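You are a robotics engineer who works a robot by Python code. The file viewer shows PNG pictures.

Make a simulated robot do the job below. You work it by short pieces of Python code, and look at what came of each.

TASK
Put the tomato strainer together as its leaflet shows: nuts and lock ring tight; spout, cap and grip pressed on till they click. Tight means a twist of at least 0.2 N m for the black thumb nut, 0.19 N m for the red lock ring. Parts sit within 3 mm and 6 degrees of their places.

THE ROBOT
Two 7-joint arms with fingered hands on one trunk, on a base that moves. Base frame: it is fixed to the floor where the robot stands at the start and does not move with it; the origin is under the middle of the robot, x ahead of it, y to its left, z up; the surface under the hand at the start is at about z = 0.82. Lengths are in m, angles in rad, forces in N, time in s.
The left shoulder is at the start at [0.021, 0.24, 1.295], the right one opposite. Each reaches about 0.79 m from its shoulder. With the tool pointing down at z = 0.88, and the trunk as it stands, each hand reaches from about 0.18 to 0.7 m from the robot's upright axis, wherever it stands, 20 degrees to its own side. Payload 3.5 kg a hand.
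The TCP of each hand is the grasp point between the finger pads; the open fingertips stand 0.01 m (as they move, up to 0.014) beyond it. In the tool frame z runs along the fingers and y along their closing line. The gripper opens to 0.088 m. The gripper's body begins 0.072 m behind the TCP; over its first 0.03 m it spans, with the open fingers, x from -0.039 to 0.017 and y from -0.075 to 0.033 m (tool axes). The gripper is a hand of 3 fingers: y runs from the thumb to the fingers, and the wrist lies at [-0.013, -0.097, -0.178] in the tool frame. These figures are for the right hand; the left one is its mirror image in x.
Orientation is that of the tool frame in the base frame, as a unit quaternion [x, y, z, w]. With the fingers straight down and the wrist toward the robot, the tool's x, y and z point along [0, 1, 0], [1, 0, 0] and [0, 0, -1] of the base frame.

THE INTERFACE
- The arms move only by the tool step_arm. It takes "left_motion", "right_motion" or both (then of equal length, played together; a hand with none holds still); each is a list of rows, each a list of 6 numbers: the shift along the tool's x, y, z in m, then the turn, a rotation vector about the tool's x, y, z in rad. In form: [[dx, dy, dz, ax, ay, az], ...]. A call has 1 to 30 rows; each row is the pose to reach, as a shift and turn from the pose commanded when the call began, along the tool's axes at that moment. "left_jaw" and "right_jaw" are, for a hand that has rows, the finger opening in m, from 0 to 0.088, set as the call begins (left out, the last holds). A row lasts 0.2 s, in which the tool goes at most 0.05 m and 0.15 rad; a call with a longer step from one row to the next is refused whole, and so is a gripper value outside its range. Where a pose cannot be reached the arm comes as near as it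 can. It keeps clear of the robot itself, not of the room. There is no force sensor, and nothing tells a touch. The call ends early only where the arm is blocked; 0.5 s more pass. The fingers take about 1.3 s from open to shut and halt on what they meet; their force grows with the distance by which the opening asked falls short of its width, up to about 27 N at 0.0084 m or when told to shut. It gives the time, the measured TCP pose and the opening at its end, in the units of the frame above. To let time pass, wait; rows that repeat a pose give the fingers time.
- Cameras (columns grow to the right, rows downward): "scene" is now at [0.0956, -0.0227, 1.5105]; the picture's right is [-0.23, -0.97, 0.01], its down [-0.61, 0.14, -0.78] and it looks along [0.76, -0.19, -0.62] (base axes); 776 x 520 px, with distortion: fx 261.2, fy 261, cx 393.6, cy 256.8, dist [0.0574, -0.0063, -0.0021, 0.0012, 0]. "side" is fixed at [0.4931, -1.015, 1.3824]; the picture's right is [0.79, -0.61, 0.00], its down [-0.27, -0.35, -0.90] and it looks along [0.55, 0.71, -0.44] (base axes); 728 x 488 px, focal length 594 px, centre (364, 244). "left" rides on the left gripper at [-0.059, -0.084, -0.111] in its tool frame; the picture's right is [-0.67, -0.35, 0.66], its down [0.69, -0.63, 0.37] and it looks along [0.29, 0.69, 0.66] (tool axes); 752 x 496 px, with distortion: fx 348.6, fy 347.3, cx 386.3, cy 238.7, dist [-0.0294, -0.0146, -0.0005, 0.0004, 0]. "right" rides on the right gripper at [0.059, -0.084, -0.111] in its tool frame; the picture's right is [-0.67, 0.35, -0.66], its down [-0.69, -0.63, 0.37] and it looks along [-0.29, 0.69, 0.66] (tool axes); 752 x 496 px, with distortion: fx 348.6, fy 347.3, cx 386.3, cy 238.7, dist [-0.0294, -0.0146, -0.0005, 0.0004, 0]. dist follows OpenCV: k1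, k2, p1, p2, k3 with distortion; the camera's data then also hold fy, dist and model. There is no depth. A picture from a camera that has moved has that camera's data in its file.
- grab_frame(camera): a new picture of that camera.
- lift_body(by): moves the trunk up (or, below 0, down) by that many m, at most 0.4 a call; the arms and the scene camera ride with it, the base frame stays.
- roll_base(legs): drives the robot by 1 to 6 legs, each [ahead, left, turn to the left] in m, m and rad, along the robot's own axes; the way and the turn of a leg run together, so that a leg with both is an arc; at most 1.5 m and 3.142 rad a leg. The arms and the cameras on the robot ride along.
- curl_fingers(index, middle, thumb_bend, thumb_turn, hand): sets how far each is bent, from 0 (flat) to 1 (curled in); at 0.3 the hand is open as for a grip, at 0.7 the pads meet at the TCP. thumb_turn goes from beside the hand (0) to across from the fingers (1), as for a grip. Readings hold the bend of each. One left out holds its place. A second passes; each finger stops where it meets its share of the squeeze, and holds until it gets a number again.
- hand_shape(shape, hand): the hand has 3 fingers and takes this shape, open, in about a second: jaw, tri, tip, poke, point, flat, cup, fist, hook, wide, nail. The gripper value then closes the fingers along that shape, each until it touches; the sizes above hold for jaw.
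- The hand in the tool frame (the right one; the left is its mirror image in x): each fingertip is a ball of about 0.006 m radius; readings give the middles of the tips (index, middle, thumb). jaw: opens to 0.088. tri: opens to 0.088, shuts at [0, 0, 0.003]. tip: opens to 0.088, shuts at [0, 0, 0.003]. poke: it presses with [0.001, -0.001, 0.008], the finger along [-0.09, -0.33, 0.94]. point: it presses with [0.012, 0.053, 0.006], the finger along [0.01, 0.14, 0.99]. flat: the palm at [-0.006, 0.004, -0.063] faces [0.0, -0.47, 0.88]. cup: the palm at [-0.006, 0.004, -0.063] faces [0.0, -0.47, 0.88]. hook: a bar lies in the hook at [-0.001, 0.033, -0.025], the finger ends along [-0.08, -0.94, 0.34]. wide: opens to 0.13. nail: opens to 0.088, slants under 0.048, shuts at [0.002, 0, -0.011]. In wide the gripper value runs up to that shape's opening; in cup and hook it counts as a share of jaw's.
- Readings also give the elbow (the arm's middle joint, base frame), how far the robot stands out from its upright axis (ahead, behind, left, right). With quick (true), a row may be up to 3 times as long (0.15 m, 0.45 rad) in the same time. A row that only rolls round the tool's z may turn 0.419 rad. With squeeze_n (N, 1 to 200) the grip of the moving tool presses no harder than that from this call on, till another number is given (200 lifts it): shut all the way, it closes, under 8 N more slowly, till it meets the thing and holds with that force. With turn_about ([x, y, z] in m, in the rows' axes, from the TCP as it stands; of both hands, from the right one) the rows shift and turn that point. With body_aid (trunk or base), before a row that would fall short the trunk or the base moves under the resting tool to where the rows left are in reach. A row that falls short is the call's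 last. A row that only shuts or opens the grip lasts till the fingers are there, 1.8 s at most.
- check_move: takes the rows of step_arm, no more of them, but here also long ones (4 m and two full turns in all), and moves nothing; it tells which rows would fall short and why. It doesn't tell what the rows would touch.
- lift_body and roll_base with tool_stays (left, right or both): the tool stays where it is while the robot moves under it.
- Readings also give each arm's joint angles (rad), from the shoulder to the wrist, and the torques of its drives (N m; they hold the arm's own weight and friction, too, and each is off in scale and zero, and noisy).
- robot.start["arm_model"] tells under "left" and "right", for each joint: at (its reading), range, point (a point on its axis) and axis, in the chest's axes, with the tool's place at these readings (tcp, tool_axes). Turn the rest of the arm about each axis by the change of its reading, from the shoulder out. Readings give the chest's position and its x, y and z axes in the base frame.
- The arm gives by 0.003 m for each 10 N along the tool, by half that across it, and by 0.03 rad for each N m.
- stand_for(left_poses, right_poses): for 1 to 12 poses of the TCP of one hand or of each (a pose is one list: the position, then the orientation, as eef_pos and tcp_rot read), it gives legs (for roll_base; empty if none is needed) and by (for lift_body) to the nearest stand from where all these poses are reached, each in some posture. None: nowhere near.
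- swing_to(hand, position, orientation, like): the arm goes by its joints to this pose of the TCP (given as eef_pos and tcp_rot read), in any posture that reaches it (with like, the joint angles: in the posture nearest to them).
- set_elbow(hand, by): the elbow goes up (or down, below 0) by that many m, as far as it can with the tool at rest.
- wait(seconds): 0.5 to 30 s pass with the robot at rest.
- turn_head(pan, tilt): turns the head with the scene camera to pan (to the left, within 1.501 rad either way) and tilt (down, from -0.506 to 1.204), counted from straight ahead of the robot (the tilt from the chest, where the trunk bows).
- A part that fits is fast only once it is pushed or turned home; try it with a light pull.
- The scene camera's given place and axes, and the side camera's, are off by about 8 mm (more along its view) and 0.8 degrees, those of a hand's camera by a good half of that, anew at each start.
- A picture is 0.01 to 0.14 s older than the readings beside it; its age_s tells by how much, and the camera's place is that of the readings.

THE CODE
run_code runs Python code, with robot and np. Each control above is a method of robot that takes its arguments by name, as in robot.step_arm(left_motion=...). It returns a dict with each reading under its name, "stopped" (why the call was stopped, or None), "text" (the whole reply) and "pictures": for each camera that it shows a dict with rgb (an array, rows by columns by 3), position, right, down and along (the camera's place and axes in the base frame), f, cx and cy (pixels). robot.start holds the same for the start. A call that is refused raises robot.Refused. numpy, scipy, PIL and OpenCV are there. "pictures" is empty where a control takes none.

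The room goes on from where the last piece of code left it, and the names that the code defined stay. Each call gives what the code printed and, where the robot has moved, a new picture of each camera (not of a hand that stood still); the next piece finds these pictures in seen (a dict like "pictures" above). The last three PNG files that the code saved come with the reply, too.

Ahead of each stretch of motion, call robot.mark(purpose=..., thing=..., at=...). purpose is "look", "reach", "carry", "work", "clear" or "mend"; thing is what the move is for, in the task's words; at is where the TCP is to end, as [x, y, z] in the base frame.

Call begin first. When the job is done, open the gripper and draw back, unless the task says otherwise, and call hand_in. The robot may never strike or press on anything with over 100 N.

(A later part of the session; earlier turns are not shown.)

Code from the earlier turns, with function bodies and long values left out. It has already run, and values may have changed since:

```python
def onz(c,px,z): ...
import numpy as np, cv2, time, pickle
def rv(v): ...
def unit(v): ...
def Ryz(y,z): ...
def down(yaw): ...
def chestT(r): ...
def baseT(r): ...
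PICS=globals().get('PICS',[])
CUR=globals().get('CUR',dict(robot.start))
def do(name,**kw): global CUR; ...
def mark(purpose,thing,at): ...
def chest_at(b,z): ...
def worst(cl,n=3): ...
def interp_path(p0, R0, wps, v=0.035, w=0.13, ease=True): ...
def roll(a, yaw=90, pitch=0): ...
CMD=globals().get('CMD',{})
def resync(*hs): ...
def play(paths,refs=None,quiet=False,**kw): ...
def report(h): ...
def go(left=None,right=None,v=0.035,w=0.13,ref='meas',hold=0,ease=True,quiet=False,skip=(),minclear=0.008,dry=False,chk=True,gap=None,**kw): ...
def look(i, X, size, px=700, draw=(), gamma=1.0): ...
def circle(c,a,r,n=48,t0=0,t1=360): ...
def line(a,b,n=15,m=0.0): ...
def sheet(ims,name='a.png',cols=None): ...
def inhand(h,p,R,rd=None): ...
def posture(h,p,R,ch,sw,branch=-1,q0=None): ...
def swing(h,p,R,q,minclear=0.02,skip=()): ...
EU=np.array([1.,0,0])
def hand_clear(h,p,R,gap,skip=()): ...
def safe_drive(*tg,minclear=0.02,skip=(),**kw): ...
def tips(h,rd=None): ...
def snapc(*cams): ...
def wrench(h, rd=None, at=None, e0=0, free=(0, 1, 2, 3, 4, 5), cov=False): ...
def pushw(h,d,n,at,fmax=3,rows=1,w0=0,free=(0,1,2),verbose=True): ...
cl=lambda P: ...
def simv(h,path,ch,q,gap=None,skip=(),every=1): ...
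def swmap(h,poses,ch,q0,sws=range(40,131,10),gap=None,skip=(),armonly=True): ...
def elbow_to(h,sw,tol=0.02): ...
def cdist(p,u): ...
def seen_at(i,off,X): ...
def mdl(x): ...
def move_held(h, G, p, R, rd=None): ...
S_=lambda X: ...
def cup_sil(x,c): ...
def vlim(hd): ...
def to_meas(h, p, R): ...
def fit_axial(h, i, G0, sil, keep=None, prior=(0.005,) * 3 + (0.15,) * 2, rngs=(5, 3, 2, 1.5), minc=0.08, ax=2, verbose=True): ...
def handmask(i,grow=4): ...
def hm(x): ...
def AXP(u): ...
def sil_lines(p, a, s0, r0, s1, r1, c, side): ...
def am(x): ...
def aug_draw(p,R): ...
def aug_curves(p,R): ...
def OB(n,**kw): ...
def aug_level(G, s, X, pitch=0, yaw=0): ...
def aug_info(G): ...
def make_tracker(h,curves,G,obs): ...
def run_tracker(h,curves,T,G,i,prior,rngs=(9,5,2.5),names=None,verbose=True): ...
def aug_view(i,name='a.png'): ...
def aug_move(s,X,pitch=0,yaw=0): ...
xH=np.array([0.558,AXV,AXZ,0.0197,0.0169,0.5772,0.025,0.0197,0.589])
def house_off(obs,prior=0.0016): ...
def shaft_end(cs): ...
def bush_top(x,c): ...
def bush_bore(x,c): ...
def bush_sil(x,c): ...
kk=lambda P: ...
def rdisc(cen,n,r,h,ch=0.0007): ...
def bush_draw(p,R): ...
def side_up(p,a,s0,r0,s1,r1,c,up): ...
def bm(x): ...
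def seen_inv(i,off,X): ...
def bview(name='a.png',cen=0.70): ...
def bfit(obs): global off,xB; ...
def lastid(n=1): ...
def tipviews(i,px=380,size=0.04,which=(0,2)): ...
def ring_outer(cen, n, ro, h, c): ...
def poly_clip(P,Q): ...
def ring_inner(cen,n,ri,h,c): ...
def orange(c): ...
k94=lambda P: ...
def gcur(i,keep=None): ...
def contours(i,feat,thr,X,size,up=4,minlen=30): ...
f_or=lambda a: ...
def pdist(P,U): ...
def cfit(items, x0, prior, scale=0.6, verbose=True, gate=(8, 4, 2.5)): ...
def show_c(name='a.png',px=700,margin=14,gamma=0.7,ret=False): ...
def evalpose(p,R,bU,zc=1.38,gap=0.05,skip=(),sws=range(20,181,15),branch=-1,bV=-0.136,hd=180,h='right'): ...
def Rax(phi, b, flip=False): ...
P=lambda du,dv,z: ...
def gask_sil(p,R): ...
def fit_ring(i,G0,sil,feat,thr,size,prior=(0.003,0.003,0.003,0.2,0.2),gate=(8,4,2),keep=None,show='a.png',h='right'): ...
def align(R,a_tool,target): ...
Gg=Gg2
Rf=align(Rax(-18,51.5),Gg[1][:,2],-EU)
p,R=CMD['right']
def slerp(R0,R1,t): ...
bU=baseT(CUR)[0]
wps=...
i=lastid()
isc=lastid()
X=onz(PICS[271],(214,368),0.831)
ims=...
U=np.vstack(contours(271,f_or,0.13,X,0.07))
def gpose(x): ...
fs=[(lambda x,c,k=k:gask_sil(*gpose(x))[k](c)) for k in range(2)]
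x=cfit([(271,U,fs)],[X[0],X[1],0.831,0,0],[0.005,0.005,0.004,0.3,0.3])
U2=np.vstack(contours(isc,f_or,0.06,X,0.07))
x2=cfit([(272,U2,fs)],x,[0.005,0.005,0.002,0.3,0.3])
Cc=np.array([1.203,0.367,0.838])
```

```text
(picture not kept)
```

```python
Gc=np.array([1.2595,0.4125,0.8322]); ng=unit([0.155,-0.075,0.985])
def pinch_R(n,az,a):
    y=np.array([np.cos(np.radians(az)),np.sin(np.radians(az)),0.]); y=unit(y-n*(y@n)*1.0); x0=np.cross(y,-n)
    z=-n*np.cos(np.radians(a))+x0*np.sin(np.radians(a)); return Ryz(y,z)
for az in (-115,-90,-60,-40,-20,0,20,45,65,75,85,95,105):
    for a in (26,36):
        R=pinch_R(ng,az,a); pt_=Gc-0.003*R[:,2]+[0,0,0.002]
        r=evalpose(pt_,R,1.43,sws=range(30,131,20),gap=0.06,skip=('tray','table'))
        print(az,a,'lean %.0f'%np.degrees(np.arccos(-R[2,2])),'rim dz %.1f'%(R[2,1]*25),'| %5.2f %3s %-5s'%(r[0],r[1],str(r[2])[:5]),worst(hand_clear('right',pt_,R,0.055,skip=('tray','table')),3))
```

```text
-115 26 lean 16 rim dz -0.1 | -9.00 None None  hopperA/palm -0 pin/finger 12 pusher/wrist 13
-115 36 lean 26 rim dz -0.1 | -9.00 None None  pusher/wrist -19 hopperA/wrist 0 pin/finger 10
-90 26 lean 18 rim dz -1.9 | -0.13 126 str   pusher/wrist 7 hopperA/cam 26 pin/finger 29
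-90 36 lean 27 rim dz -1.9 | -9.00 None None  pusher/wrist -0 pin/finger 25 hopperA/cam 29
-60 26 lean 22 rim dz -3.5 |  0.31 129 str   pin/thumb 13 hopperA/cam 39 screenB/finger 57
-60 36 lean 31 rim dz -3.5 |  0.07 129 str   pin/thumb 8 hopperA/cam 52 spout/palm 58
-40 26 lean 25 rim dz -4.2 |  0.53 129 str   pin/thumb 1 screenB/finger 51 hopperA/cam 58
-40 36 lean 35 rim dz -4.2 |  0.41 129 str   pin/thumb -3 screenB/finger 52 screen/finger 60
-20 26 lean 29 rim dz -4.3 |  0.72 129 str   pin/thumb -8 screenB/finger 46 screen/finger 54
-20 36 lean 38 rim dz -4.3 |  0.65 129 str   pin/thumb -11 screenB/finger 44 screen/finger 52
0 26 lean 32 rim dz -3.9 |  0.62 129 scree pin/thumb -7 screenB/finger 44 screen/finger 49
0 36 lean 41 rim dz -3.9 |  0.57 129 scree pin/thumb -7 screenB/finger 34 screen/finger 41
20 26 lean 34 rim dz -3.0 |  0.34 129 scree pin/thumb 0 screen/wrist 43 screenB/finger 44
20 36 lean 44 rim dz -3.0 |  0.25 129 scree pin/thumb 0 screenB/finger 31 screen/palm 35
45 26 lean 36 rim dz -1.4 | -0.00 129 scree screen/wrist -5 pin/thumb 15 screenB/palm 28
45 36 lean 45 rim dz -1.4 | -0.11  30 scree screen/wrist -14 screenB/palm 8 pin/thumb 15
65 26 lean 36 rim dz 0.1 | -0.12 129 scree screen/wrist -42 screenB/palm 18 pin/thumb 25
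65 36 lean 46 rim dz 0.1 | -0.15  30 scree screen/wrist -52 screenB/palm -0 pin/thumb 25
75 26 lean 36 rim dz 0.8 | -0.14 129 scree screen/wrist -45 screenB/palm 18 hopperM/finger 29
75 36 lean 46 rim dz 0.8 | -0.11  51 scree screen/wrist -36 screenB/palm 3 grip/wrist 22
85 26 lean 35 rim dz 1.5 | -0.08 117 scree screen/wrist -31 screenB/palm 21 hopperM/finger 27
85 36 lean 45 rim dz 1.5 | -0.01  69 scree screen/wrist -14 screenB/wrist 10 grip/wrist 23
95 26 lean 35 rim dz 2.2 |  0.02 129 scree screen/wrist -13 hopperM/finger 24 screenB/wrist 28
95 36 lean 45 rim dz 2.2 |  0.13 111 scree screen/cam 1 screenB/wrist 21 hopperM/finger 25
105 26 lean 34 rim dz 2.8 |  0.14  90 scree screen/wrist 7 hopperM/finger 21 hopperA/finger 26
105 36 lean 44 rim dz 2.8 |  0.26 111 scree screen/cam -4 handleR/wrist 17 hopperM/finger 22
at 622 s; pictures: none, as the robot has not moved
```

```python
xf=cfit([(271,U,[(lambda x,c,k=k:gask_sil(np.array([x[0],x[1],x[2]]),np.eye(3))[k](c)) for k in range(2)])],[X[0],X[1],0.8282],[0.005,0.005,0.004])
for az in (65,75,85):
    for a in (-10,0,8):
        R=pinch_R(ng,az,a); pt_=Gc+0.009*R[:,2]+[0,0,0.001]
        r=evalpose(pt_,R,1.43,sws=range(50,131,20),gap=0.06,skip=('tray','table'))
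        print(az,a,'lean %.0f'%np.degrees(np.arccos(-R[2,2])),'rim dz %.1f'%(R[2,1]*25),'| %5.2f %3s %-5s'%(r[0],r[1],str(r[2])[:5]),r[3].round(2),worst(hand_clear('right',pt_+[0,0,0.008],R,0.066,skip=('tray','table')),3))
Rg=pinch_R(ng,70,-3)
p,R=CMD['right']
wps=[(np.array([1.24,0.42,1.0]),slerp(R,Rg,0.7)),(np.array([Gc[0],Gc[1],0.92]),Rg),(np.array([Gc[0],Gc[1],0.85]),Rg)]
path=interp_path(p,R,wps,v=0.03,w=0.11); print(len(path))
q=simv('right',path,chestT(CUR),np.array(CUR['right_joint angles']),every=2,gap=0.066)
```

```text
cfit [1.2618 0.4134 0.8243] sd [0.17 0.11 0.35] n 338 med 0.63
65 -10 lean 0 rim dz 0.1 |  0.23  69 scree [-0.28  0.66 -0.14  1.41  0.6  -1.72  2.64] pin/thumb 24 hopperM/finger 25 hopperA/finger 30
65 0 lean 10 rim dz 0.1 |  0.10 129 j7    [ 0.1   1.17 -1.21  1.5   0.84 -1.37 -2.91] hopperM/finger 25 pin/thumb 26 screen/wrist 28
65 8 lean 18 rim dz 0.1 |  0.07 129 scree [ 0.02  1.15 -1.15  1.53  0.67 -1.39 -2.75] screen/wrist 8 pin/thumb 25 hopperM/finger 26
75 -10 lean 2 rim dz 0.8 |  0.20  90 scree [-0.26  0.86 -0.43  1.46  0.65 -1.6   2.73] hopperM/finger 26 pin/thumb 29 hopperA/finger 31
75 0 lean 10 rim dz 0.8 |  0.04  90 scree [-0.35  0.82 -0.37  1.51  0.42 -1.46  2.79] screen/wrist 15 hopperM/finger 27 hopperA/finger 31
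75 8 lean 18 rim dz 0.8 |  0.00 129 scree [-0.07  1.14 -1.07  1.54  0.49 -1.35 -2.87] screen/wrist -5 hopperM/finger 26 pin/thumb 30
85 -10 lean 4 rim dz 1.5 |  0.14 111 scree [-0.16  1.03 -0.75  1.5   0.64 -1.47  2.82] hopperM/finger 26 screen/wrist 26 hopperA/finger 30
85 0 lean 10 rim dz 1.5 |  0.02 141 j7    [ 0.11  1.2  -1.33  1.55  0.56 -1.3  -2.98] screen/wrist 3 hopperM/finger 25 hopperA/finger 30
85 8 lean 18 rim dz 1.5 | -0.03 132 scree [-0.13  1.13 -1.02  1.55  0.31 -1.28 -2.98] screen/wrist -15 hopperM/finger 25 hopperA/finger 32
11
0 [1.191 0.444 1.095] e 0.000 [-0.68  1.62  0.25  1.92  1.54 -1.55  2.06] m j1 0.47 sw 108 pusher/finger 115 hopperA/finger 160
2 [1.213 0.433 1.052] e 0.000 [-0.64  1.57  0.06  2.01  1.34 -1.54  2.43] m j4 0.51 sw 111 pusher/finger 91 hopperA/finger 116
4 [1.236 0.422 1.008] e 0.000 [-0.54  1.45 -0.14  2.04  1.16 -1.65  2.78] m j7 0.22 sw 111 hopperA/finger 74 pusher/finger 91
6 [1.251 0.416 0.953] e 0.000 [-0.46  1.24 -0.27  1.96  0.97 -1.75  2.97] m j7 0.03 sw 102 hopperA/finger 31 hopperM/finger 49
8 [1.26  0.412 0.895] e 0.000 [-0.41  1.02 -0.32  1.8   0.77 -1.73  2.98] m j7 0.02 sw 93 hopperA/finger 19 hopperM/finger 31
10 [1.26  0.412 0.85 ] e 0.000 [-0.32  0.96 -0.44  1.63  0.67 -1.6   2.97] m j7 0.04 sw 96 tray/finger 13 table/finger 20
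at 622 s; pictures: none, as the robot has not moved
```

```python
mark('mend','gasket',np.array([Gc[0],Gc[1],0.823]))
do('hand_shape',shape='nail',hand='right')
Rg=down(80); ppre=np.array([Gc[0],Gc[1]-0.008,0.97])
q,e=posture('right',ppre,Rg,chestT(CUR),68,-1); print(q.round(2))
swing('right',ppre,Rg,q)
resync('right')
go(right=[(np.array([Gc[0],Gc[1]-0.006,0.89]),Rg),(np.array([Gc[0],Gc[1],0.851]),Rg)],v=0.025,right_jaw=0.062,gap=0.07)
print(CUR['right_fingertips'],CUR['right_bend'],tips('right'))
snapc('right'); i=lastid()
U=np.vstack(contours(i,f_or,0.13,Gc,0.07))
x3=cfit([(i,U,fs)],x,[0.004,0.004,0.003,0.1,0.1]); print(gpose(x3)[1][:,2]); show_c('a.png',800,margin=40)
```

```text
[-0.53  0.75  0.14  2.05  0.82 -2.05  2.5 ]
swing right hopperA/finger 42 hopperM/finger 62 pusher/finger 70 screen/thumb 83 mid [1.2404 0.4522 1.0288]
right t 625.4 [1.2603 0.404  0.9699] dp [ 0.8 -0.5 -0.1] dr [ 2. -1. -2.] gap 0.0807 elb [1.539 0.293 1.173] q [-0.53  0.69  0.18  2.06  0.79 -2.07  2.44] chz 1.379
right n 6 err 0.0000 margin j4 0.50 | q [-0.41  0.69 -0.07  1.63  0.5  -1.62  2.41] elb [1.511 0.292 1.158] | tray/finger 15 hopperA/finger 16 table/finger 22 hopperM/finger 23
right t 627.8 [1.2588 0.4102 0.8504] dp [-0.7 -2.3 -0.6] dr [ 2. -1. -2.] gap 0.0613 elb [1.51  0.292 1.161] q [-0.41  0.68 -0.07  1.64  0.49 -1.62  2.41] chz 1.380
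[[0.0003, 0.0371, -0.0038], [-0.0065, -0.003, -0.0404], [-0.0005, -0.0379, -0.0029]] [0.44, 0.93, 0.38, 1.0] [[1.265  0.4468 0.8543]
 [1.2646 0.406  0.8908]
 [1.2526 0.3728 0.8532]]
pics [('right', 273)]
cfit [1.2598 0.413  0.8321 0.0542 0.1365] sd [0.07 0.06 0.1  4.56 0.55] n 636 med 0.20
[ 0.136  -0.054   0.9892]
at 628 s; pictures: scene, right, side, a.png
```

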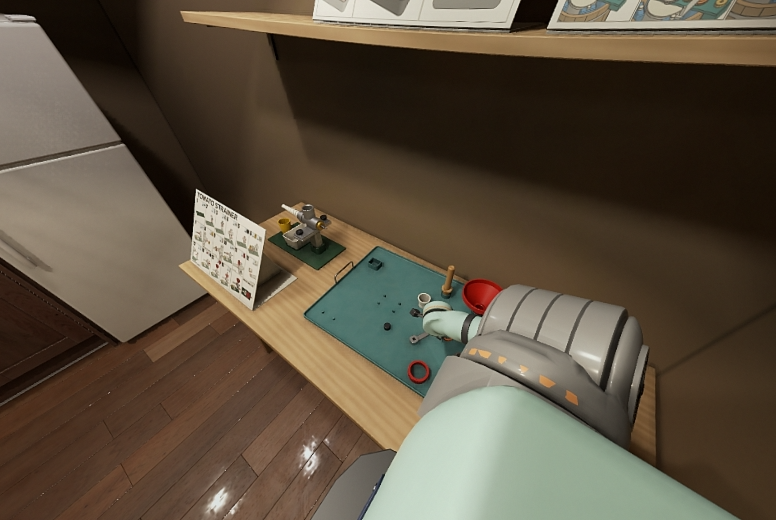

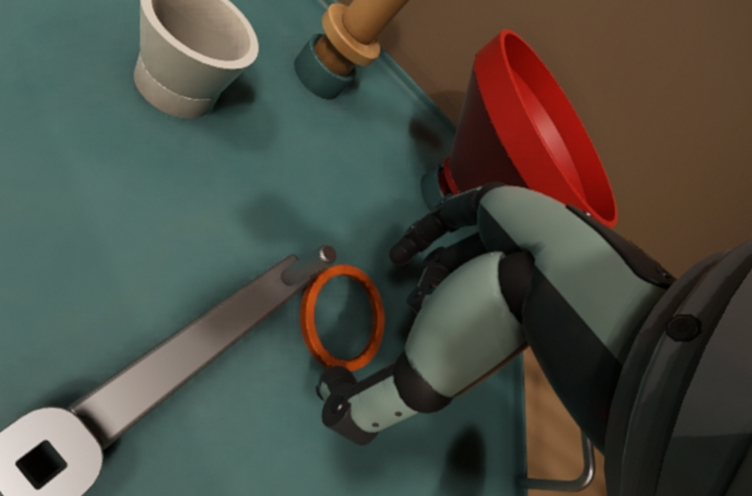

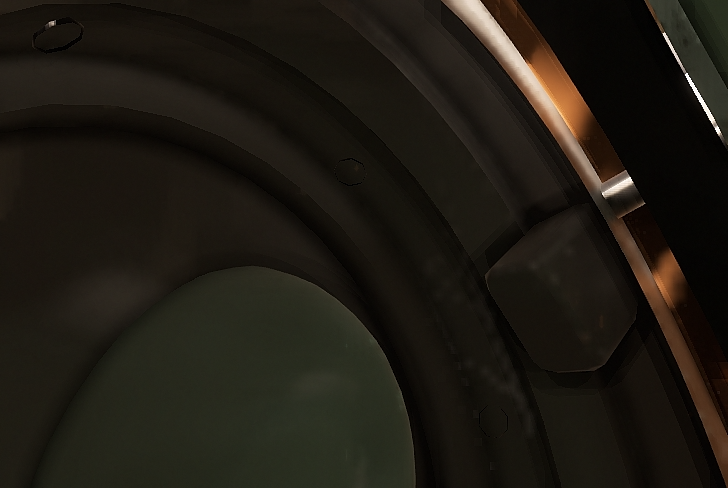

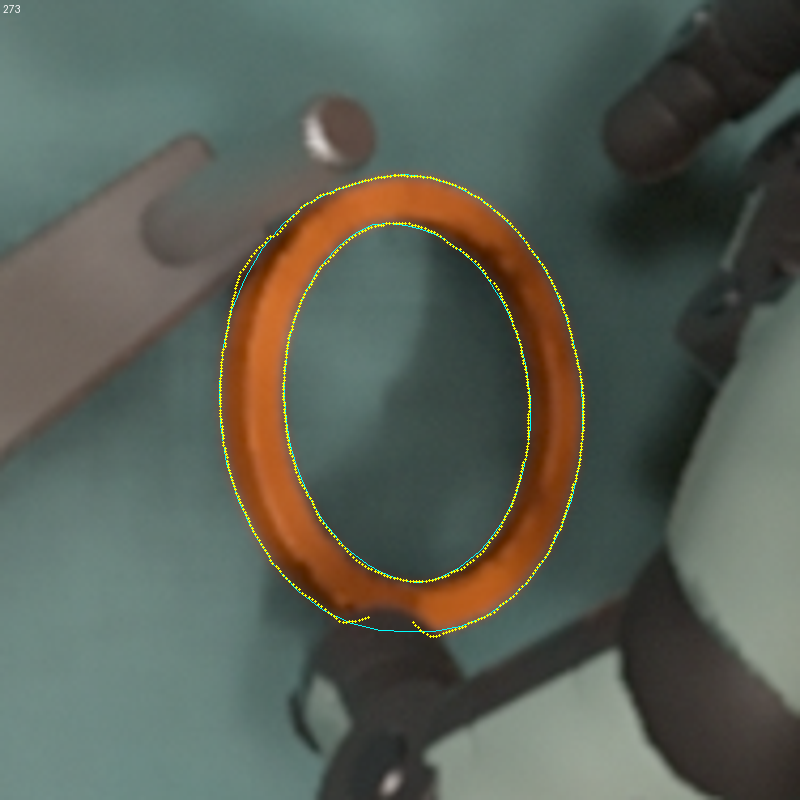

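```python
Gc=x3[:3].copy()
w0=wrench('right',free=(0,1,2))[:3]
pc,Rc=to_meas('right',np.array([Gc[0],Gc[1],0.8328])+0.0004*Rg[:,1],Rg)
go(right=[(pc+[0,0,0.008],Rc),(pc,Rc)],v=0.008,ref='cmd',gap=0.062,skip=('tray','table'),quiet=True)
print((wrench('right',free=(0,1,2))[:3]-w0).round(1),tips('right')[[0,2]].round(4).tolist())
play({'right':[(pc-[0,0,0.002],Rc),(pc-[0,0,0.005],Rc)]},right_jaw=0.055)
print((wrench('right',free=(0,1,2))[:3]-w0).round(1),tips('right')[[0,2]].round(4).tolist(),CUR['right_fingertips'])
snapc('right'); i=lastid()
U=np.vstack(contours(i,f_or,0.13,Gc,0.07))
x4=cfit([(i,U,fs)],x3,[0.004,0.004,0.003,0.1,0.1]); print(gpose(x4)[1][:,2]); show_c('a.png',800,margin=40)
```

```text
[-0.8  1.  -0.8] [[1.2645, 0.4524, 0.8368], [1.2519, 0.3783, 0.8368]]
right t 629.9 [1.2587 0.4158 0.8309] dp [-1.3  1.   2.9] dr [-4.  4.  2.] gap 0.0566 elb [1.501 0.289 1.154] q [-0.38  0.67 -0.1   1.54  0.45 -1.52  2.4 ] chz 1.380
[-0.7  1.1 -0.3] [[1.2639, 0.4462, 0.8363], [1.2528, 0.3832, 0.8373]] [[0.0001, 0.0308, -0.0056], [-0.0085, -0.0026, -0.0413], [0.0002, -0.0332, -0.0062]]
pics [('right', 274)]
cfit [1.2589 0.4151 0.8308 0.078  0.164 ] sd [0.07 0.07 0.11 4.56 4.05] n 677 med 0.42
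[ 0.1631 -0.0776  0.9835]
at 630 s; pictures: scene, right, side, a.png
```

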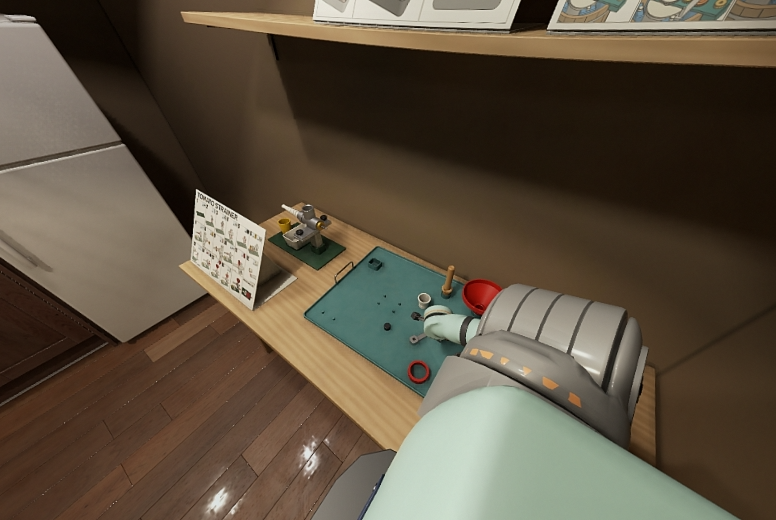

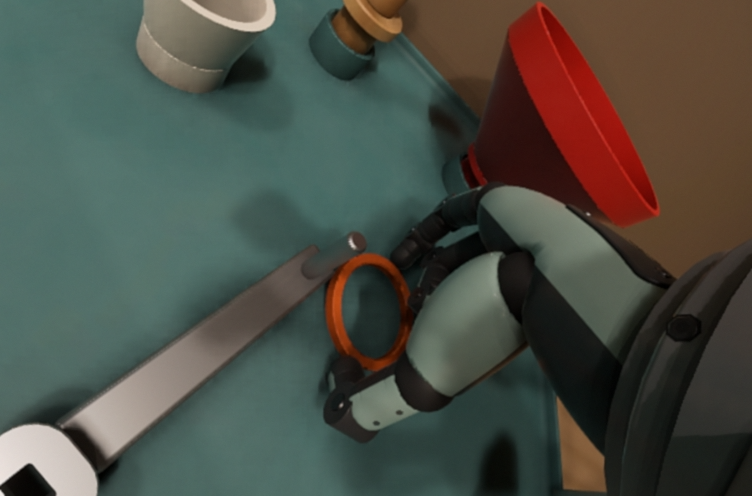

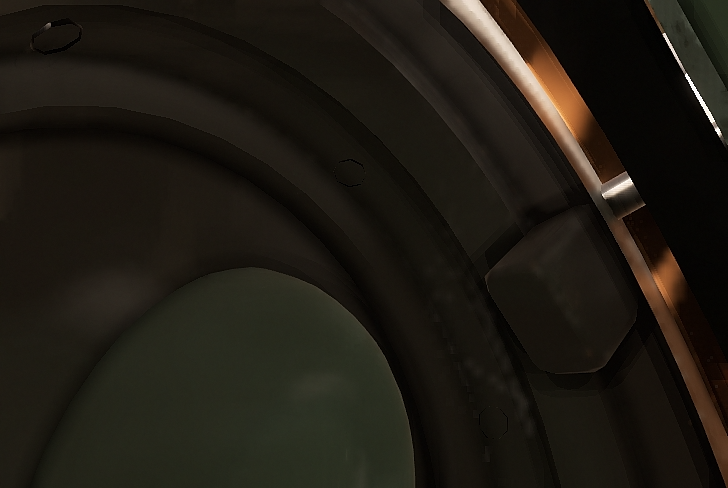

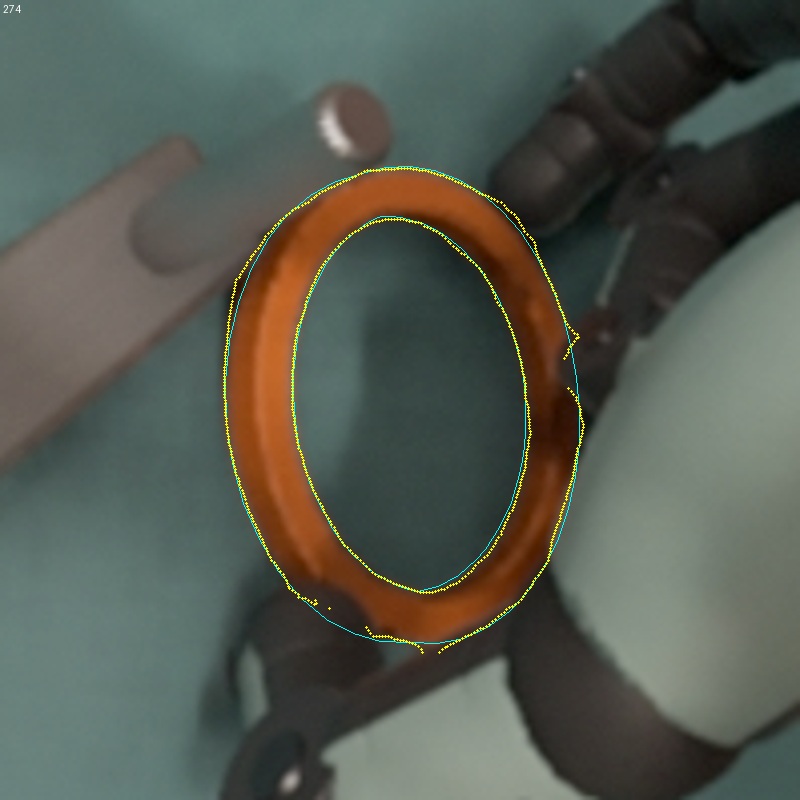

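```python
w0=(wrench('right',free=(0,1,2))[:3]+w0)/2
pushw('right',[0,0,-0.0045],3,None,fmax=2.2,w0=w0)
report('right');print(tips('right')[[0,2]].round(4).tolist(),CUR['right_fingertips'])
snapc('right'); i=lastid()
U=np.vstack(contours(i,f_or,0.13,Gc,0.07))
x4=cfit([(i,U,fs)],x4,[0.004,0.004,0.003,0.1,0.1]); print(gpose(x4)[1][:,2]); show_c('a.png',800,margin=40)
```

```text
0 moved [-0.2 -1.6 -0.4] F [ 0.  -0.5  1.1] gap 0.0558
1 moved [-0.9 -2.3 -0.2] F [ 0.1  0.2 -2.2] gap 0.0554
right t 631.2 [1.2577 0.4132 0.8274] dp [-2.2 -1.6  2.4] dr [-2.  5.  2.] gap 0.0554 elb [1.501 0.287 1.152] q [-0.38  0.67 -0.11  1.53  0.44 -1.52  2.4 ] chz 1.380
[[1.2636, 0.4462, 0.8348], [1.2524, 0.38, 0.8343]] [[-0.0001, 0.0335, -0.0075], [-0.0083, -0.0028, -0.0403], [-0.0005, -0.0337, -0.0068]]
pics [('right', 275)]
cfit [1.2593 0.4169 0.8316 0.0227 0.1823] sd [0.08 0.08 0.11 3.94 0.76] n 651 med 0.63
[ 0.1812 -0.0226  0.9832]
at 631 s; pictures: scene, side, a.png
```

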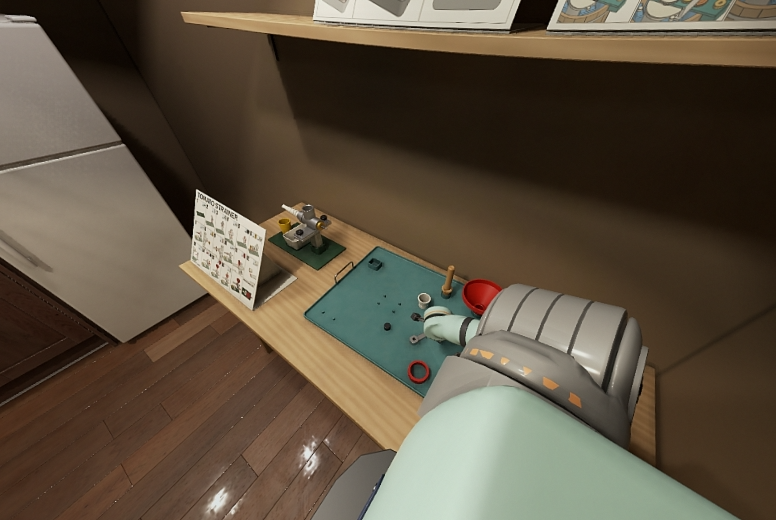

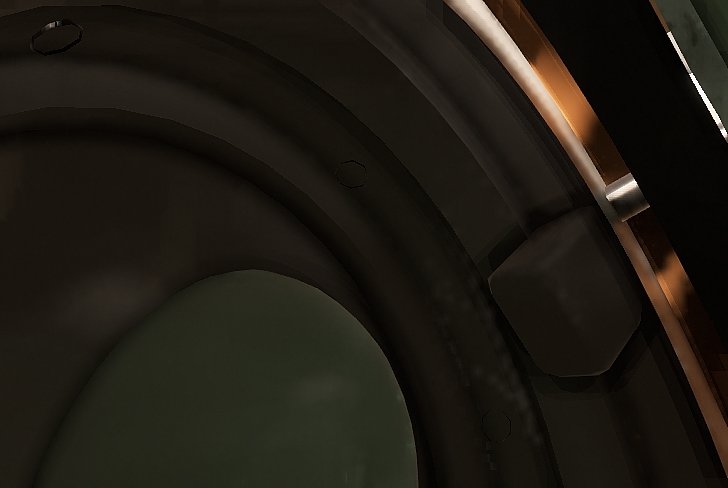

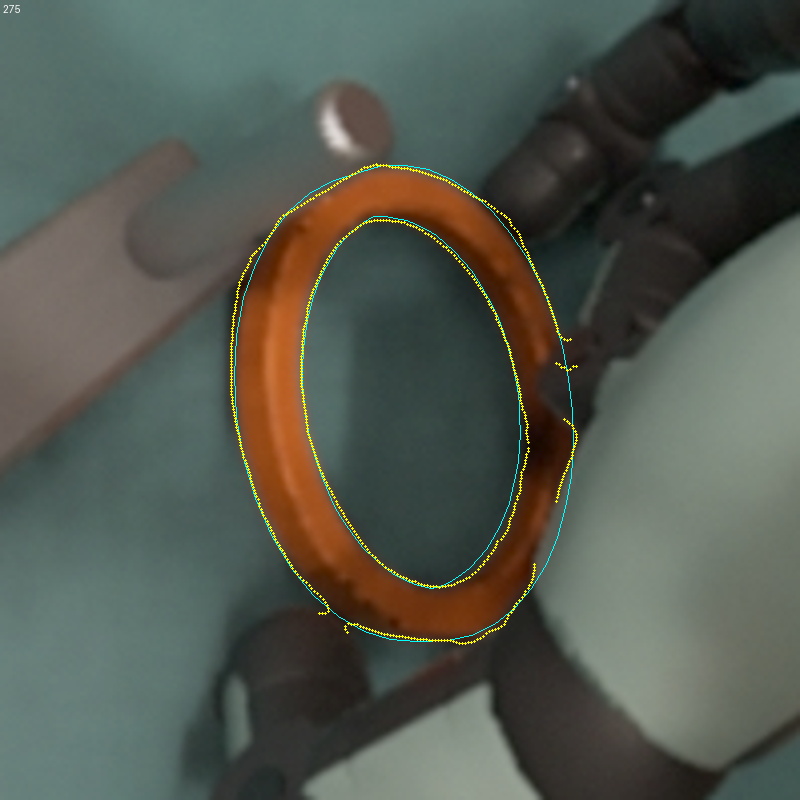

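```python
pc,Rc=CMD['right']
play({'right':[(pc-[0,0,dz],Rc) for dz in (0.001,0.002,0.0028,0.0032,0.0032,0.0032)]},right_jaw=0.0,squeeze_n=5)
print((wrench('right',free=(0,1,2))[:3]-w0).round(1),tips('right')[[0,2]].round(4).tolist(),CUR['right_fingertips'])
snapc('right'); i=lastid()
U=np.vstack(contours(i,f_or,0.13,Gc,0.07))
x4=cfit([(i,U,fs)],x4,[0.004,0.004,0.003,0.1,0.1]); print(gpose(x4)[1][:,2]); show_c('a.png',800,margin=40)
```

```text
right t 633.3 [1.2595 0.4158 0.8226] dp [-0.5  1.   0.8] dr [-4.  4.  2.] gap 0.0438 elb [1.5   0.286 1.153] q [-0.37  0.66 -0.11  1.51  0.43 -1.5   2.39] chz 1.380
[ 0.3 -0.3  0.9] [[1.2647, 0.4439, 0.8335], [1.2551, 0.3876, 0.8338]] [[-0.0003, 0.0285, -0.0111], [-0.0077, -0.0035, -0.0463], [-0.0005, -0.0286, -0.011]]
pics [('right', 276)]
cfit [1.2615 0.4156 0.8321 0.0011 0.1524] sd [0.07 0.07 0.1  3.56 0.41] n 613 med 0.34
[ 0.1518 -0.0011  0.9884]
at 633 s; pictures: scene, right, side, a.png
```

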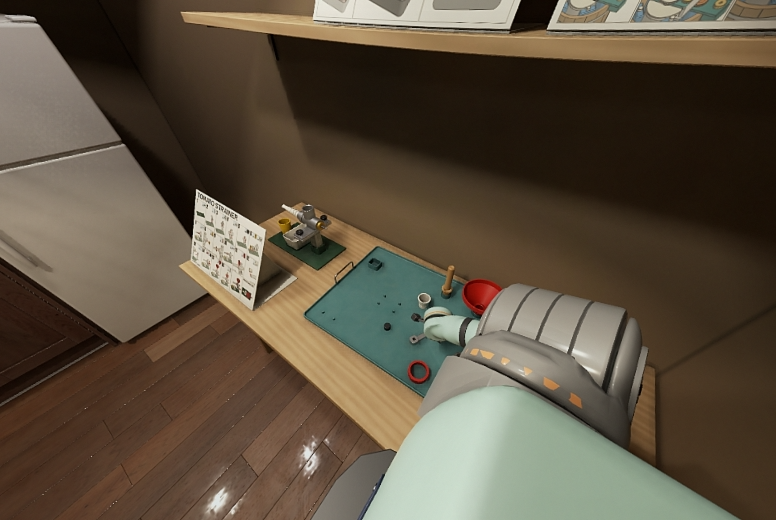

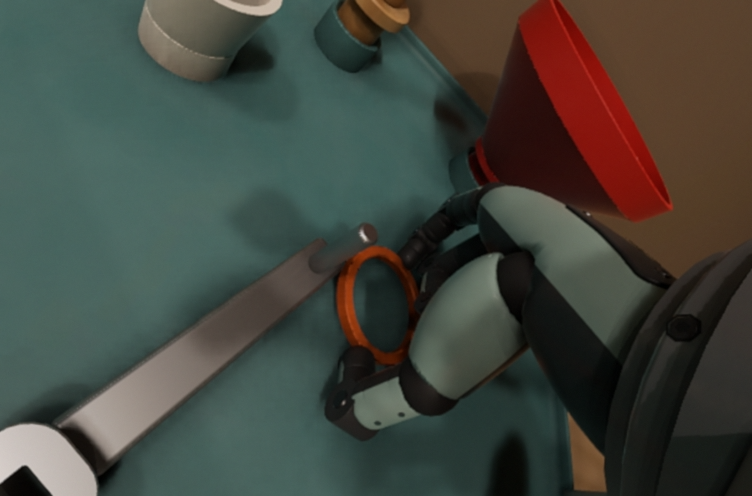

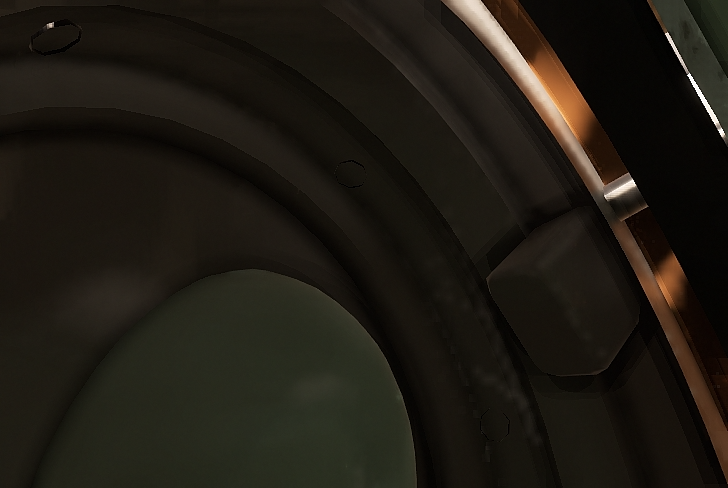

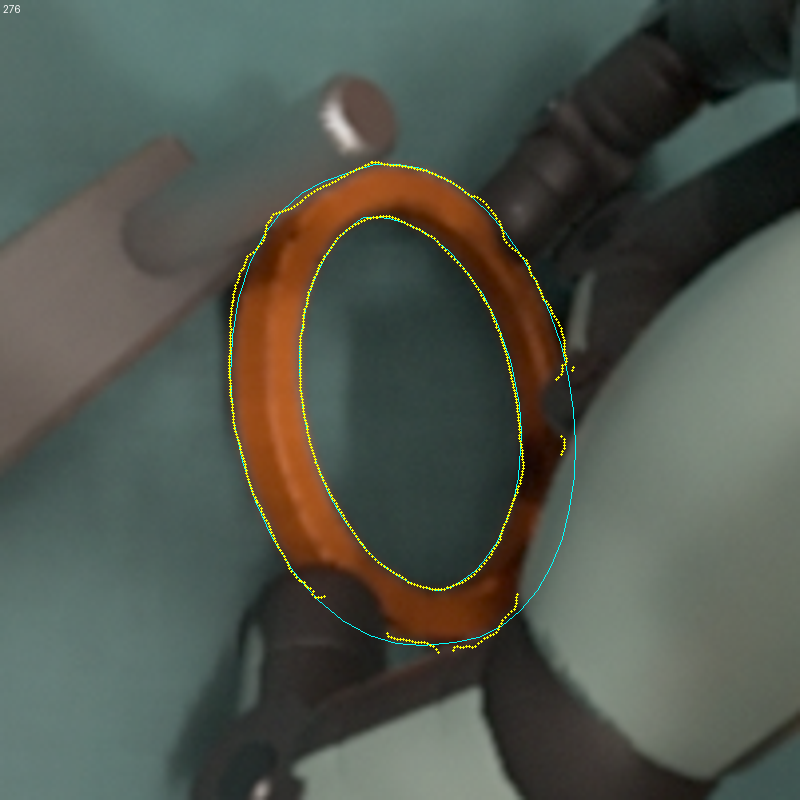

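```python
Gg=inhand('right',*gpose(x4),PICS[i]['rd']); print(Gg[0].round(4),Gg[1][:,2].round(3))
mark('carry','gasket',AXP(0.49))
pc,Rc=CMD['right']
play({'right':[(pc+[0.0004*k,0,dz],Rc) for k,dz in enumerate((0.002,0.005,0.010,0.017,0.025,0.033,0.038))]})
print(CUR['right_fingertips'])
snapc('right'); i=lastid()
Gg2=fit_ring(i,Gg,gask_sil,f_or,0.13,0.08)
```

```text
[ 0.0002  0.0008 -0.0098] [-0.146  0.019 -0.989]
right t 635.2 [1.2595 0.4161 0.8591] dp [-2.8  1.3 -0.7] dr [-4.  4.  2.] gap 0.0437 elb [1.517 0.291 1.16 ] q [-0.43  0.69 -0.05  1.66  0.52 -1.62  2.4 ] chz 1.380
[[-0.0001, 0.0294, -0.011], [-0.0077, -0.0035, -0.0463], [-0.0005, -0.0286, -0.011]]
pics [('right', 277)]
cfit [-0.0002  0.0004  0.0005  0.0087  0.0107] sd [0.04 0.05 0.07 0.97 0.81] n 614 med 0.39
in hand [-0.      0.0012 -0.0093] n_tool [-0.158  0.012 -0.987] world [1.2602 0.4164 0.8666] axis [ 0.161 -0.009  0.987]
at 635 s; pictures: scene, right, side, a.png
```

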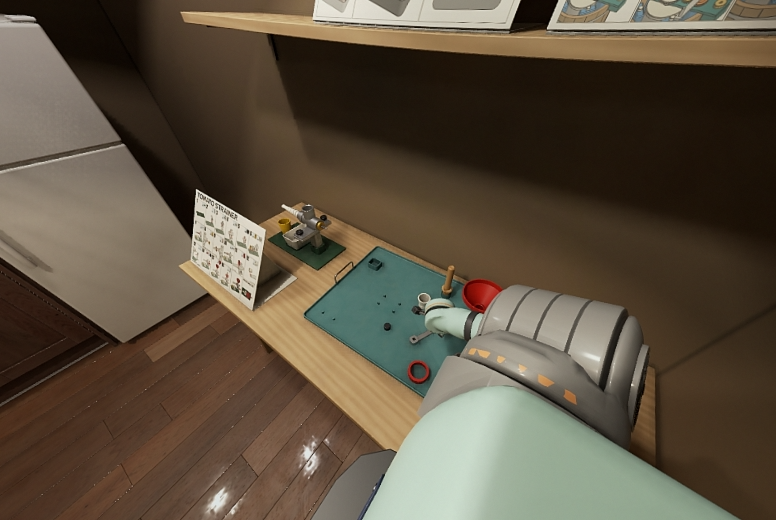

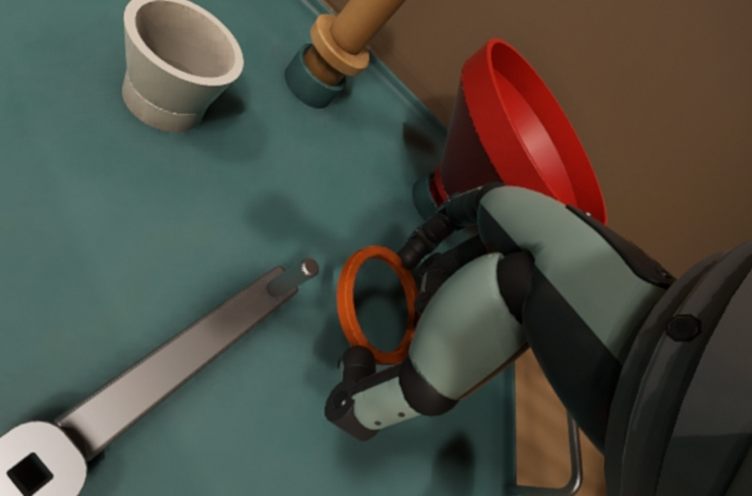

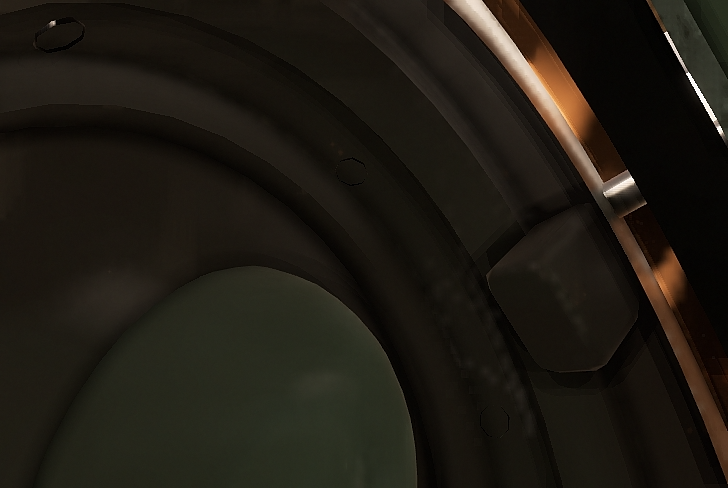

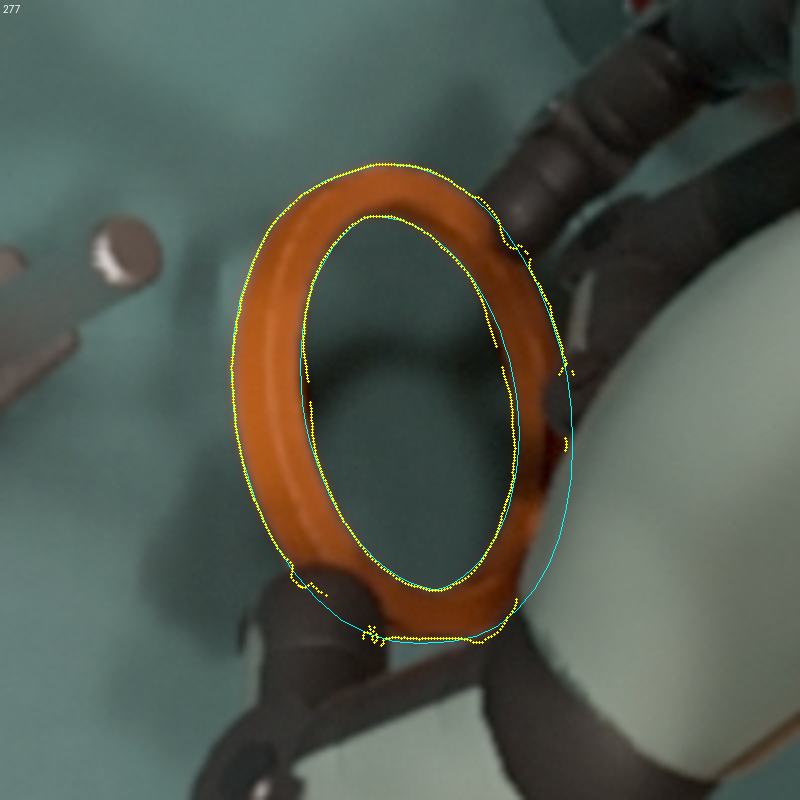

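```python
Gg=Gg2
resync('right'); p,R=CMD['right']; bU=baseT(CUR)[0]
Rc_=roll(8,90)
wps=[(np.array([1.235,0.41,0.93]),slerp(R,Rc_,0.3)),(np.array([1.19,0.43,1.03]),slerp(R,Rc_,0.8)),(np.array([bU-0.26,0.445,1.085]),Rc_)]
path=interp_path(p,R,wps,v=0.025,w=0.09); print(len(path))
q=simv('right',path,chestT(CUR),np.array(CUR['right_joint angles']),every=3,gap=0.06)
Rh=Rax(-20,70)
for bL in (0.62,0.66):
    chL=chest_at(np.array([bL,-0.136,180]),1.38)
    Q=swmap('right',[(np.array([bL-0.26,0.445,1.085]),Rc_),(np.array([0.41,0.445,1.04]),slerp(Rc_,Rh,0.6)),(AXP(0.435),Rh),(AXP(0.495),Rh),(AXP(0.495),roll(0,90)),(AXP(0.57),roll(15,90))],chL,q,sws=range(70,141,10))
print(worst(hand_clear('right',AXP(0.435),Rh,0.06,skip=('augerT','augerM'))))
```

```text
11
0 [1.256 0.414 0.869] e 0.000 [-0.42  0.7  -0.04  1.69  0.54 -1.67  2.39] m j7 0.61 sw 72 hopperA/finger 15 hopperM/finger 24
3 [1.231 0.412 0.939] e 0.000 [-0.41  0.72  0.08  1.88  0.74 -1.97  2.37] m j7 0.64 sw 63 hopperA/finger 41 hopperM/finger 55
6 [1.201 0.425 1.006] e 0.000 [-0.31  0.76  0.2   1.95  0.96 -2.24  2.32] m j4 0.57 sw 57 pusher/finger 78 hopperA/finger 87
9 [1.175 0.442 1.074] e 0.000 [-0.18  0.79  0.33  1.96  1.19 -2.55  2.33] m j6 0.31 sw 51 pusher/finger 105 hopperA/finger 152
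10 [1.171 0.445 1.085] e 0.000 [-0.15  0.8   0.35  1.96  1.24 -2.61  2.33] m j6 0.25 sw 51 pusher/finger 113 hopperA/finger 163
                                  70       80       90      100      110      120      130      140
[0.36 0.44 1.08]   90  6:46/ 99 7:49/ 99 7:46/ 99 7:44/ 99 7:42/ 99 7:41/ 99 7:39/ 99 7:38/ 99
[0.41 0.44 1.04]   93       xj6 6: 2/ 99 6:26/ 99 6:45/ 99 6:64/ 99 7:81/ 99 7:86/ 99 3:58/ 99
[0.44 0.44 0.99]   90       xj6      xj6 6: 7/ 77 6:25/ 78 6:40/ 79 6:56/ 79 6:70/ 79 3:78/ 79
[0.5  0.44 0.99]   90       xj6      xj6 6: 2/ 79 6:17/ 80 6:36/ 81 6:54/ 82 6:71/ 82 3:87/ 82
[0.5  0.44 0.99]   90  4:45/ 65 1:40/ 81 1:36/ 85 1:32/ 89 1:30/ 93 1:29/ 96 7:26/ 99 7:14/ 99
[0.57 0.44 0.99]   90  1:39/ 58 1:33/ 77 1:28/ 82 1:24/ 86 1:20/ 90 1:18/ 93 1:17/ 96 1:20/ 99
                                  70       80       90      100      110      120      130      140
[0.4  0.44 1.08]   90  6:46/ 99 7:49/ 99 7:46/ 99 7:44/ 99 7:42/ 99 7:41/ 99 7:39/ 99 7:38/ 99
[0.41 0.44 1.04]   93  6: 2/ 99 6:11/ 99 6:30/ 99 6:48/ 99 6:65/ 99 6:81/ 99 3:89/ 99 3:57/ 99
[0.44 0.44 0.99]   90  6: 2/ 65 6:10/ 70 6:21/ 73 6:33/ 75 6:45/ 76 6:57/ 77 6:69/ 77 5:75/ 76
[0.5  0.44 0.99]   90       xj6      xj6 6: 2/ 78 6:21/ 79 6:39/ 80 6:55/ 80 6:70/ 80 3:80/ 80
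[0.5  0.44 0.99]   90  4:51/ 75 4:52/ 83 1:49/ 87 1:48/ 91 7:43/ 94 7:33/ 97 7:22/ 99 7:11/ 99
[0.57 0.44 0.99]   90  4:47/ 68 1:44/ 80 1:40/ 84 1:37/ 88 1:36/ 91 1:36/ 95 7:37/ 97 7:29/ 99
cup/finger 69 leaflet/wrist 76 dishB/finger 85
at 635 s; pictures: none, as the robot has not moved
```

```python
go(right=wps,v=0.022,w=0.08,ref='cmd',gap=0.055)
assert CUR['right_finger_gap']>0.04
elbow_to('right',116)
assert CUR['right_finger_gap']>0.04
safe_drive([0.68,-0.136,180])
report('right'); print(baseT(CUR))
snapc('right','side'); i,isd=lastid(2)
Gg3=fit_ring(i,Gg,gask_sil,f_or,0.13,0.08)
```

```text
right n 13 err 0.0000 margin j6 0.25 | q [-0.15  0.8   0.35  1.96  1.24 -2.61  2.33] elb [1.433 0.33  1.177] | hopperA/finger 16 hopperM/finger 23 pin/thumb 32 hopperB/finger 43
right t 638.9 [1.172  0.4453 1.0867] dp [0.7 0.3 1.7] dr [ 3.  2. -0.] gap 0.0437 elb [1.435 0.327 1.176] q [-0.16  0.8   0.36  1.97  1.25 -2.63  2.35] chz 1.379
swivel now 48 elbow by 0.238
right t 640.5 [1.1719 0.4449 1.0864] dp [0. 0. 0.] dr [0. 0. 0.] gap 0.0439 elb [1.403 0.405 1.408] q [-0.16  1.71 -0.36  1.97  1.49 -1.74  2.61] chz 1.379
swivel 114
drive left wallR/upper 355 fridge/finger 571 table/thumb 631
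drive right hNeck/finger 57 hCollar/finger 90 hTube/finger 92
base margin 0.006
base [  0.6775  -0.132  179.7455]
right t 645.3 [0.4258 0.4486 1.0852] dp [0. 0. 0.] dr [0. 0. 0.] gap 0.0439 elb [0.656 0.407 1.411] q [-0.16  1.71 -0.35  1.97  1.49 -1.74  2.61] chz 1.379
[  0.6775  -0.132  179.7455]
pics [('right', 278), ('side', 279)]
cfit [-0.0057 -0.0044 -0.0055  0.0856  0.4193] sd [0.23 0.29 0.34 4.81 5.83] n 221 med 0.85
in hand [-0.0057 -0.0032 -0.0148] n_tool [-0.553 -0.001 -0.833] world [0.4298 0.4464 1.1011] axis [ 0.431 -0.004  0.902]
at 645 s; pictures: scene, right, left, side, a.png
```

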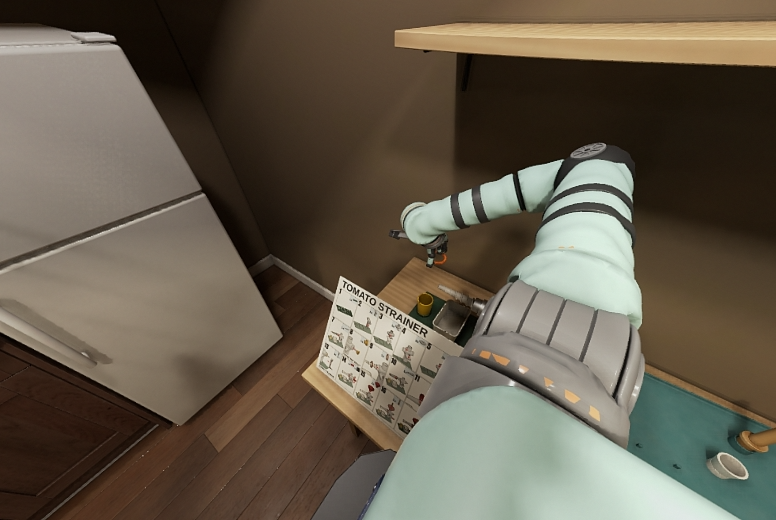

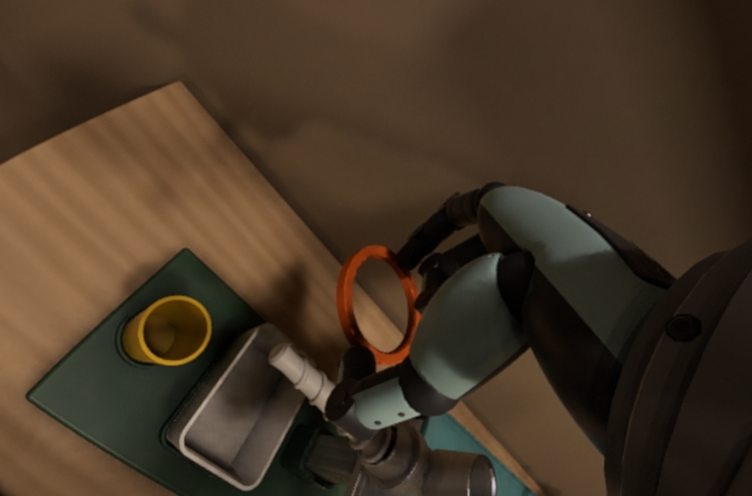

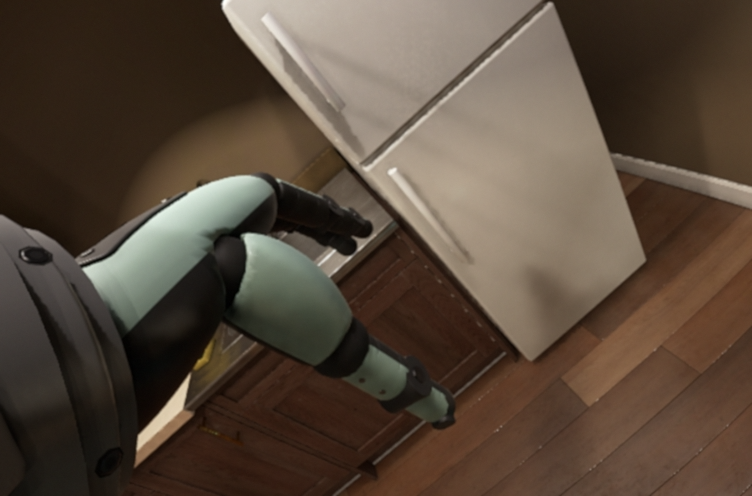

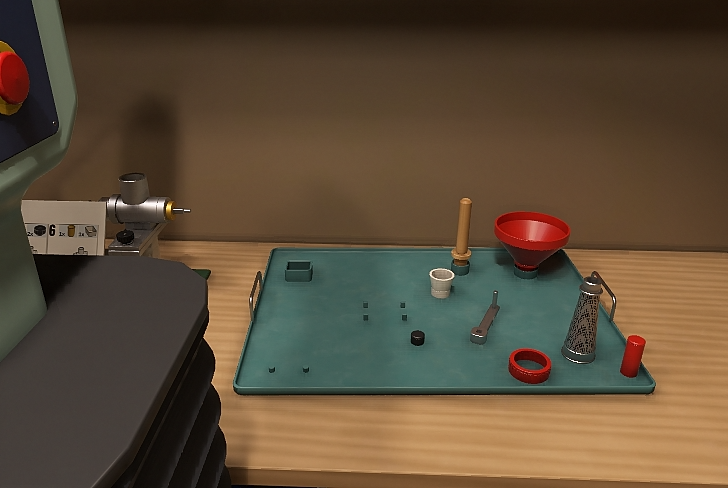

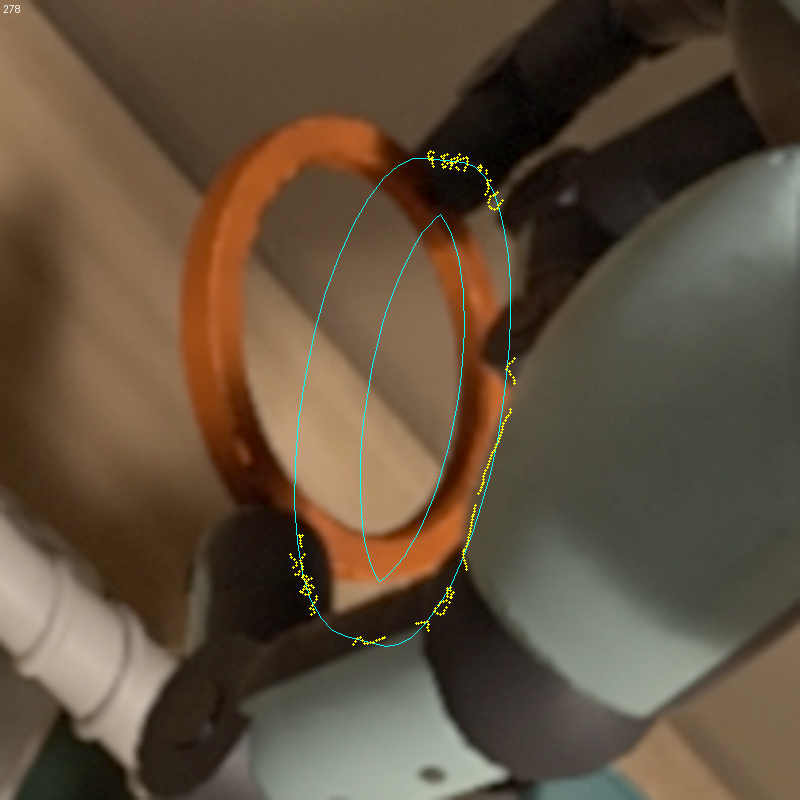

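```python
Gg3=fit_ring(278,Gg,gask_sil,f_or,0.33,0.08,show='b.png')
dr=[circle(AXP(0.447),EU,0.007),line(AXP(0.44),AXP(0.6),40)]+list(hm(xH).values())
sheet([look(278,AXP(0.5),0.16,px=900,draw=dr,gamma=0.6)],'a.png')
print(xH)
```

```text
cfit [-0.0001  0.0006  0.0006 -0.0026 -0.0009] sd [0.05 0.07 0.08 5.35 5.15] n 563 med 0.72
in hand [-0.0001  0.0018 -0.0087] n_tool [-0.156  0.015 -0.988] world [0.4252 0.4514 1.0943] axis [0.017 0.015 1.   ]
[0.558  0.445  0.9905 0.0197 0.0169 0.5772 0.025  0.0197 0.589 ]
at 645 s; pictures: b.png, a.png
```

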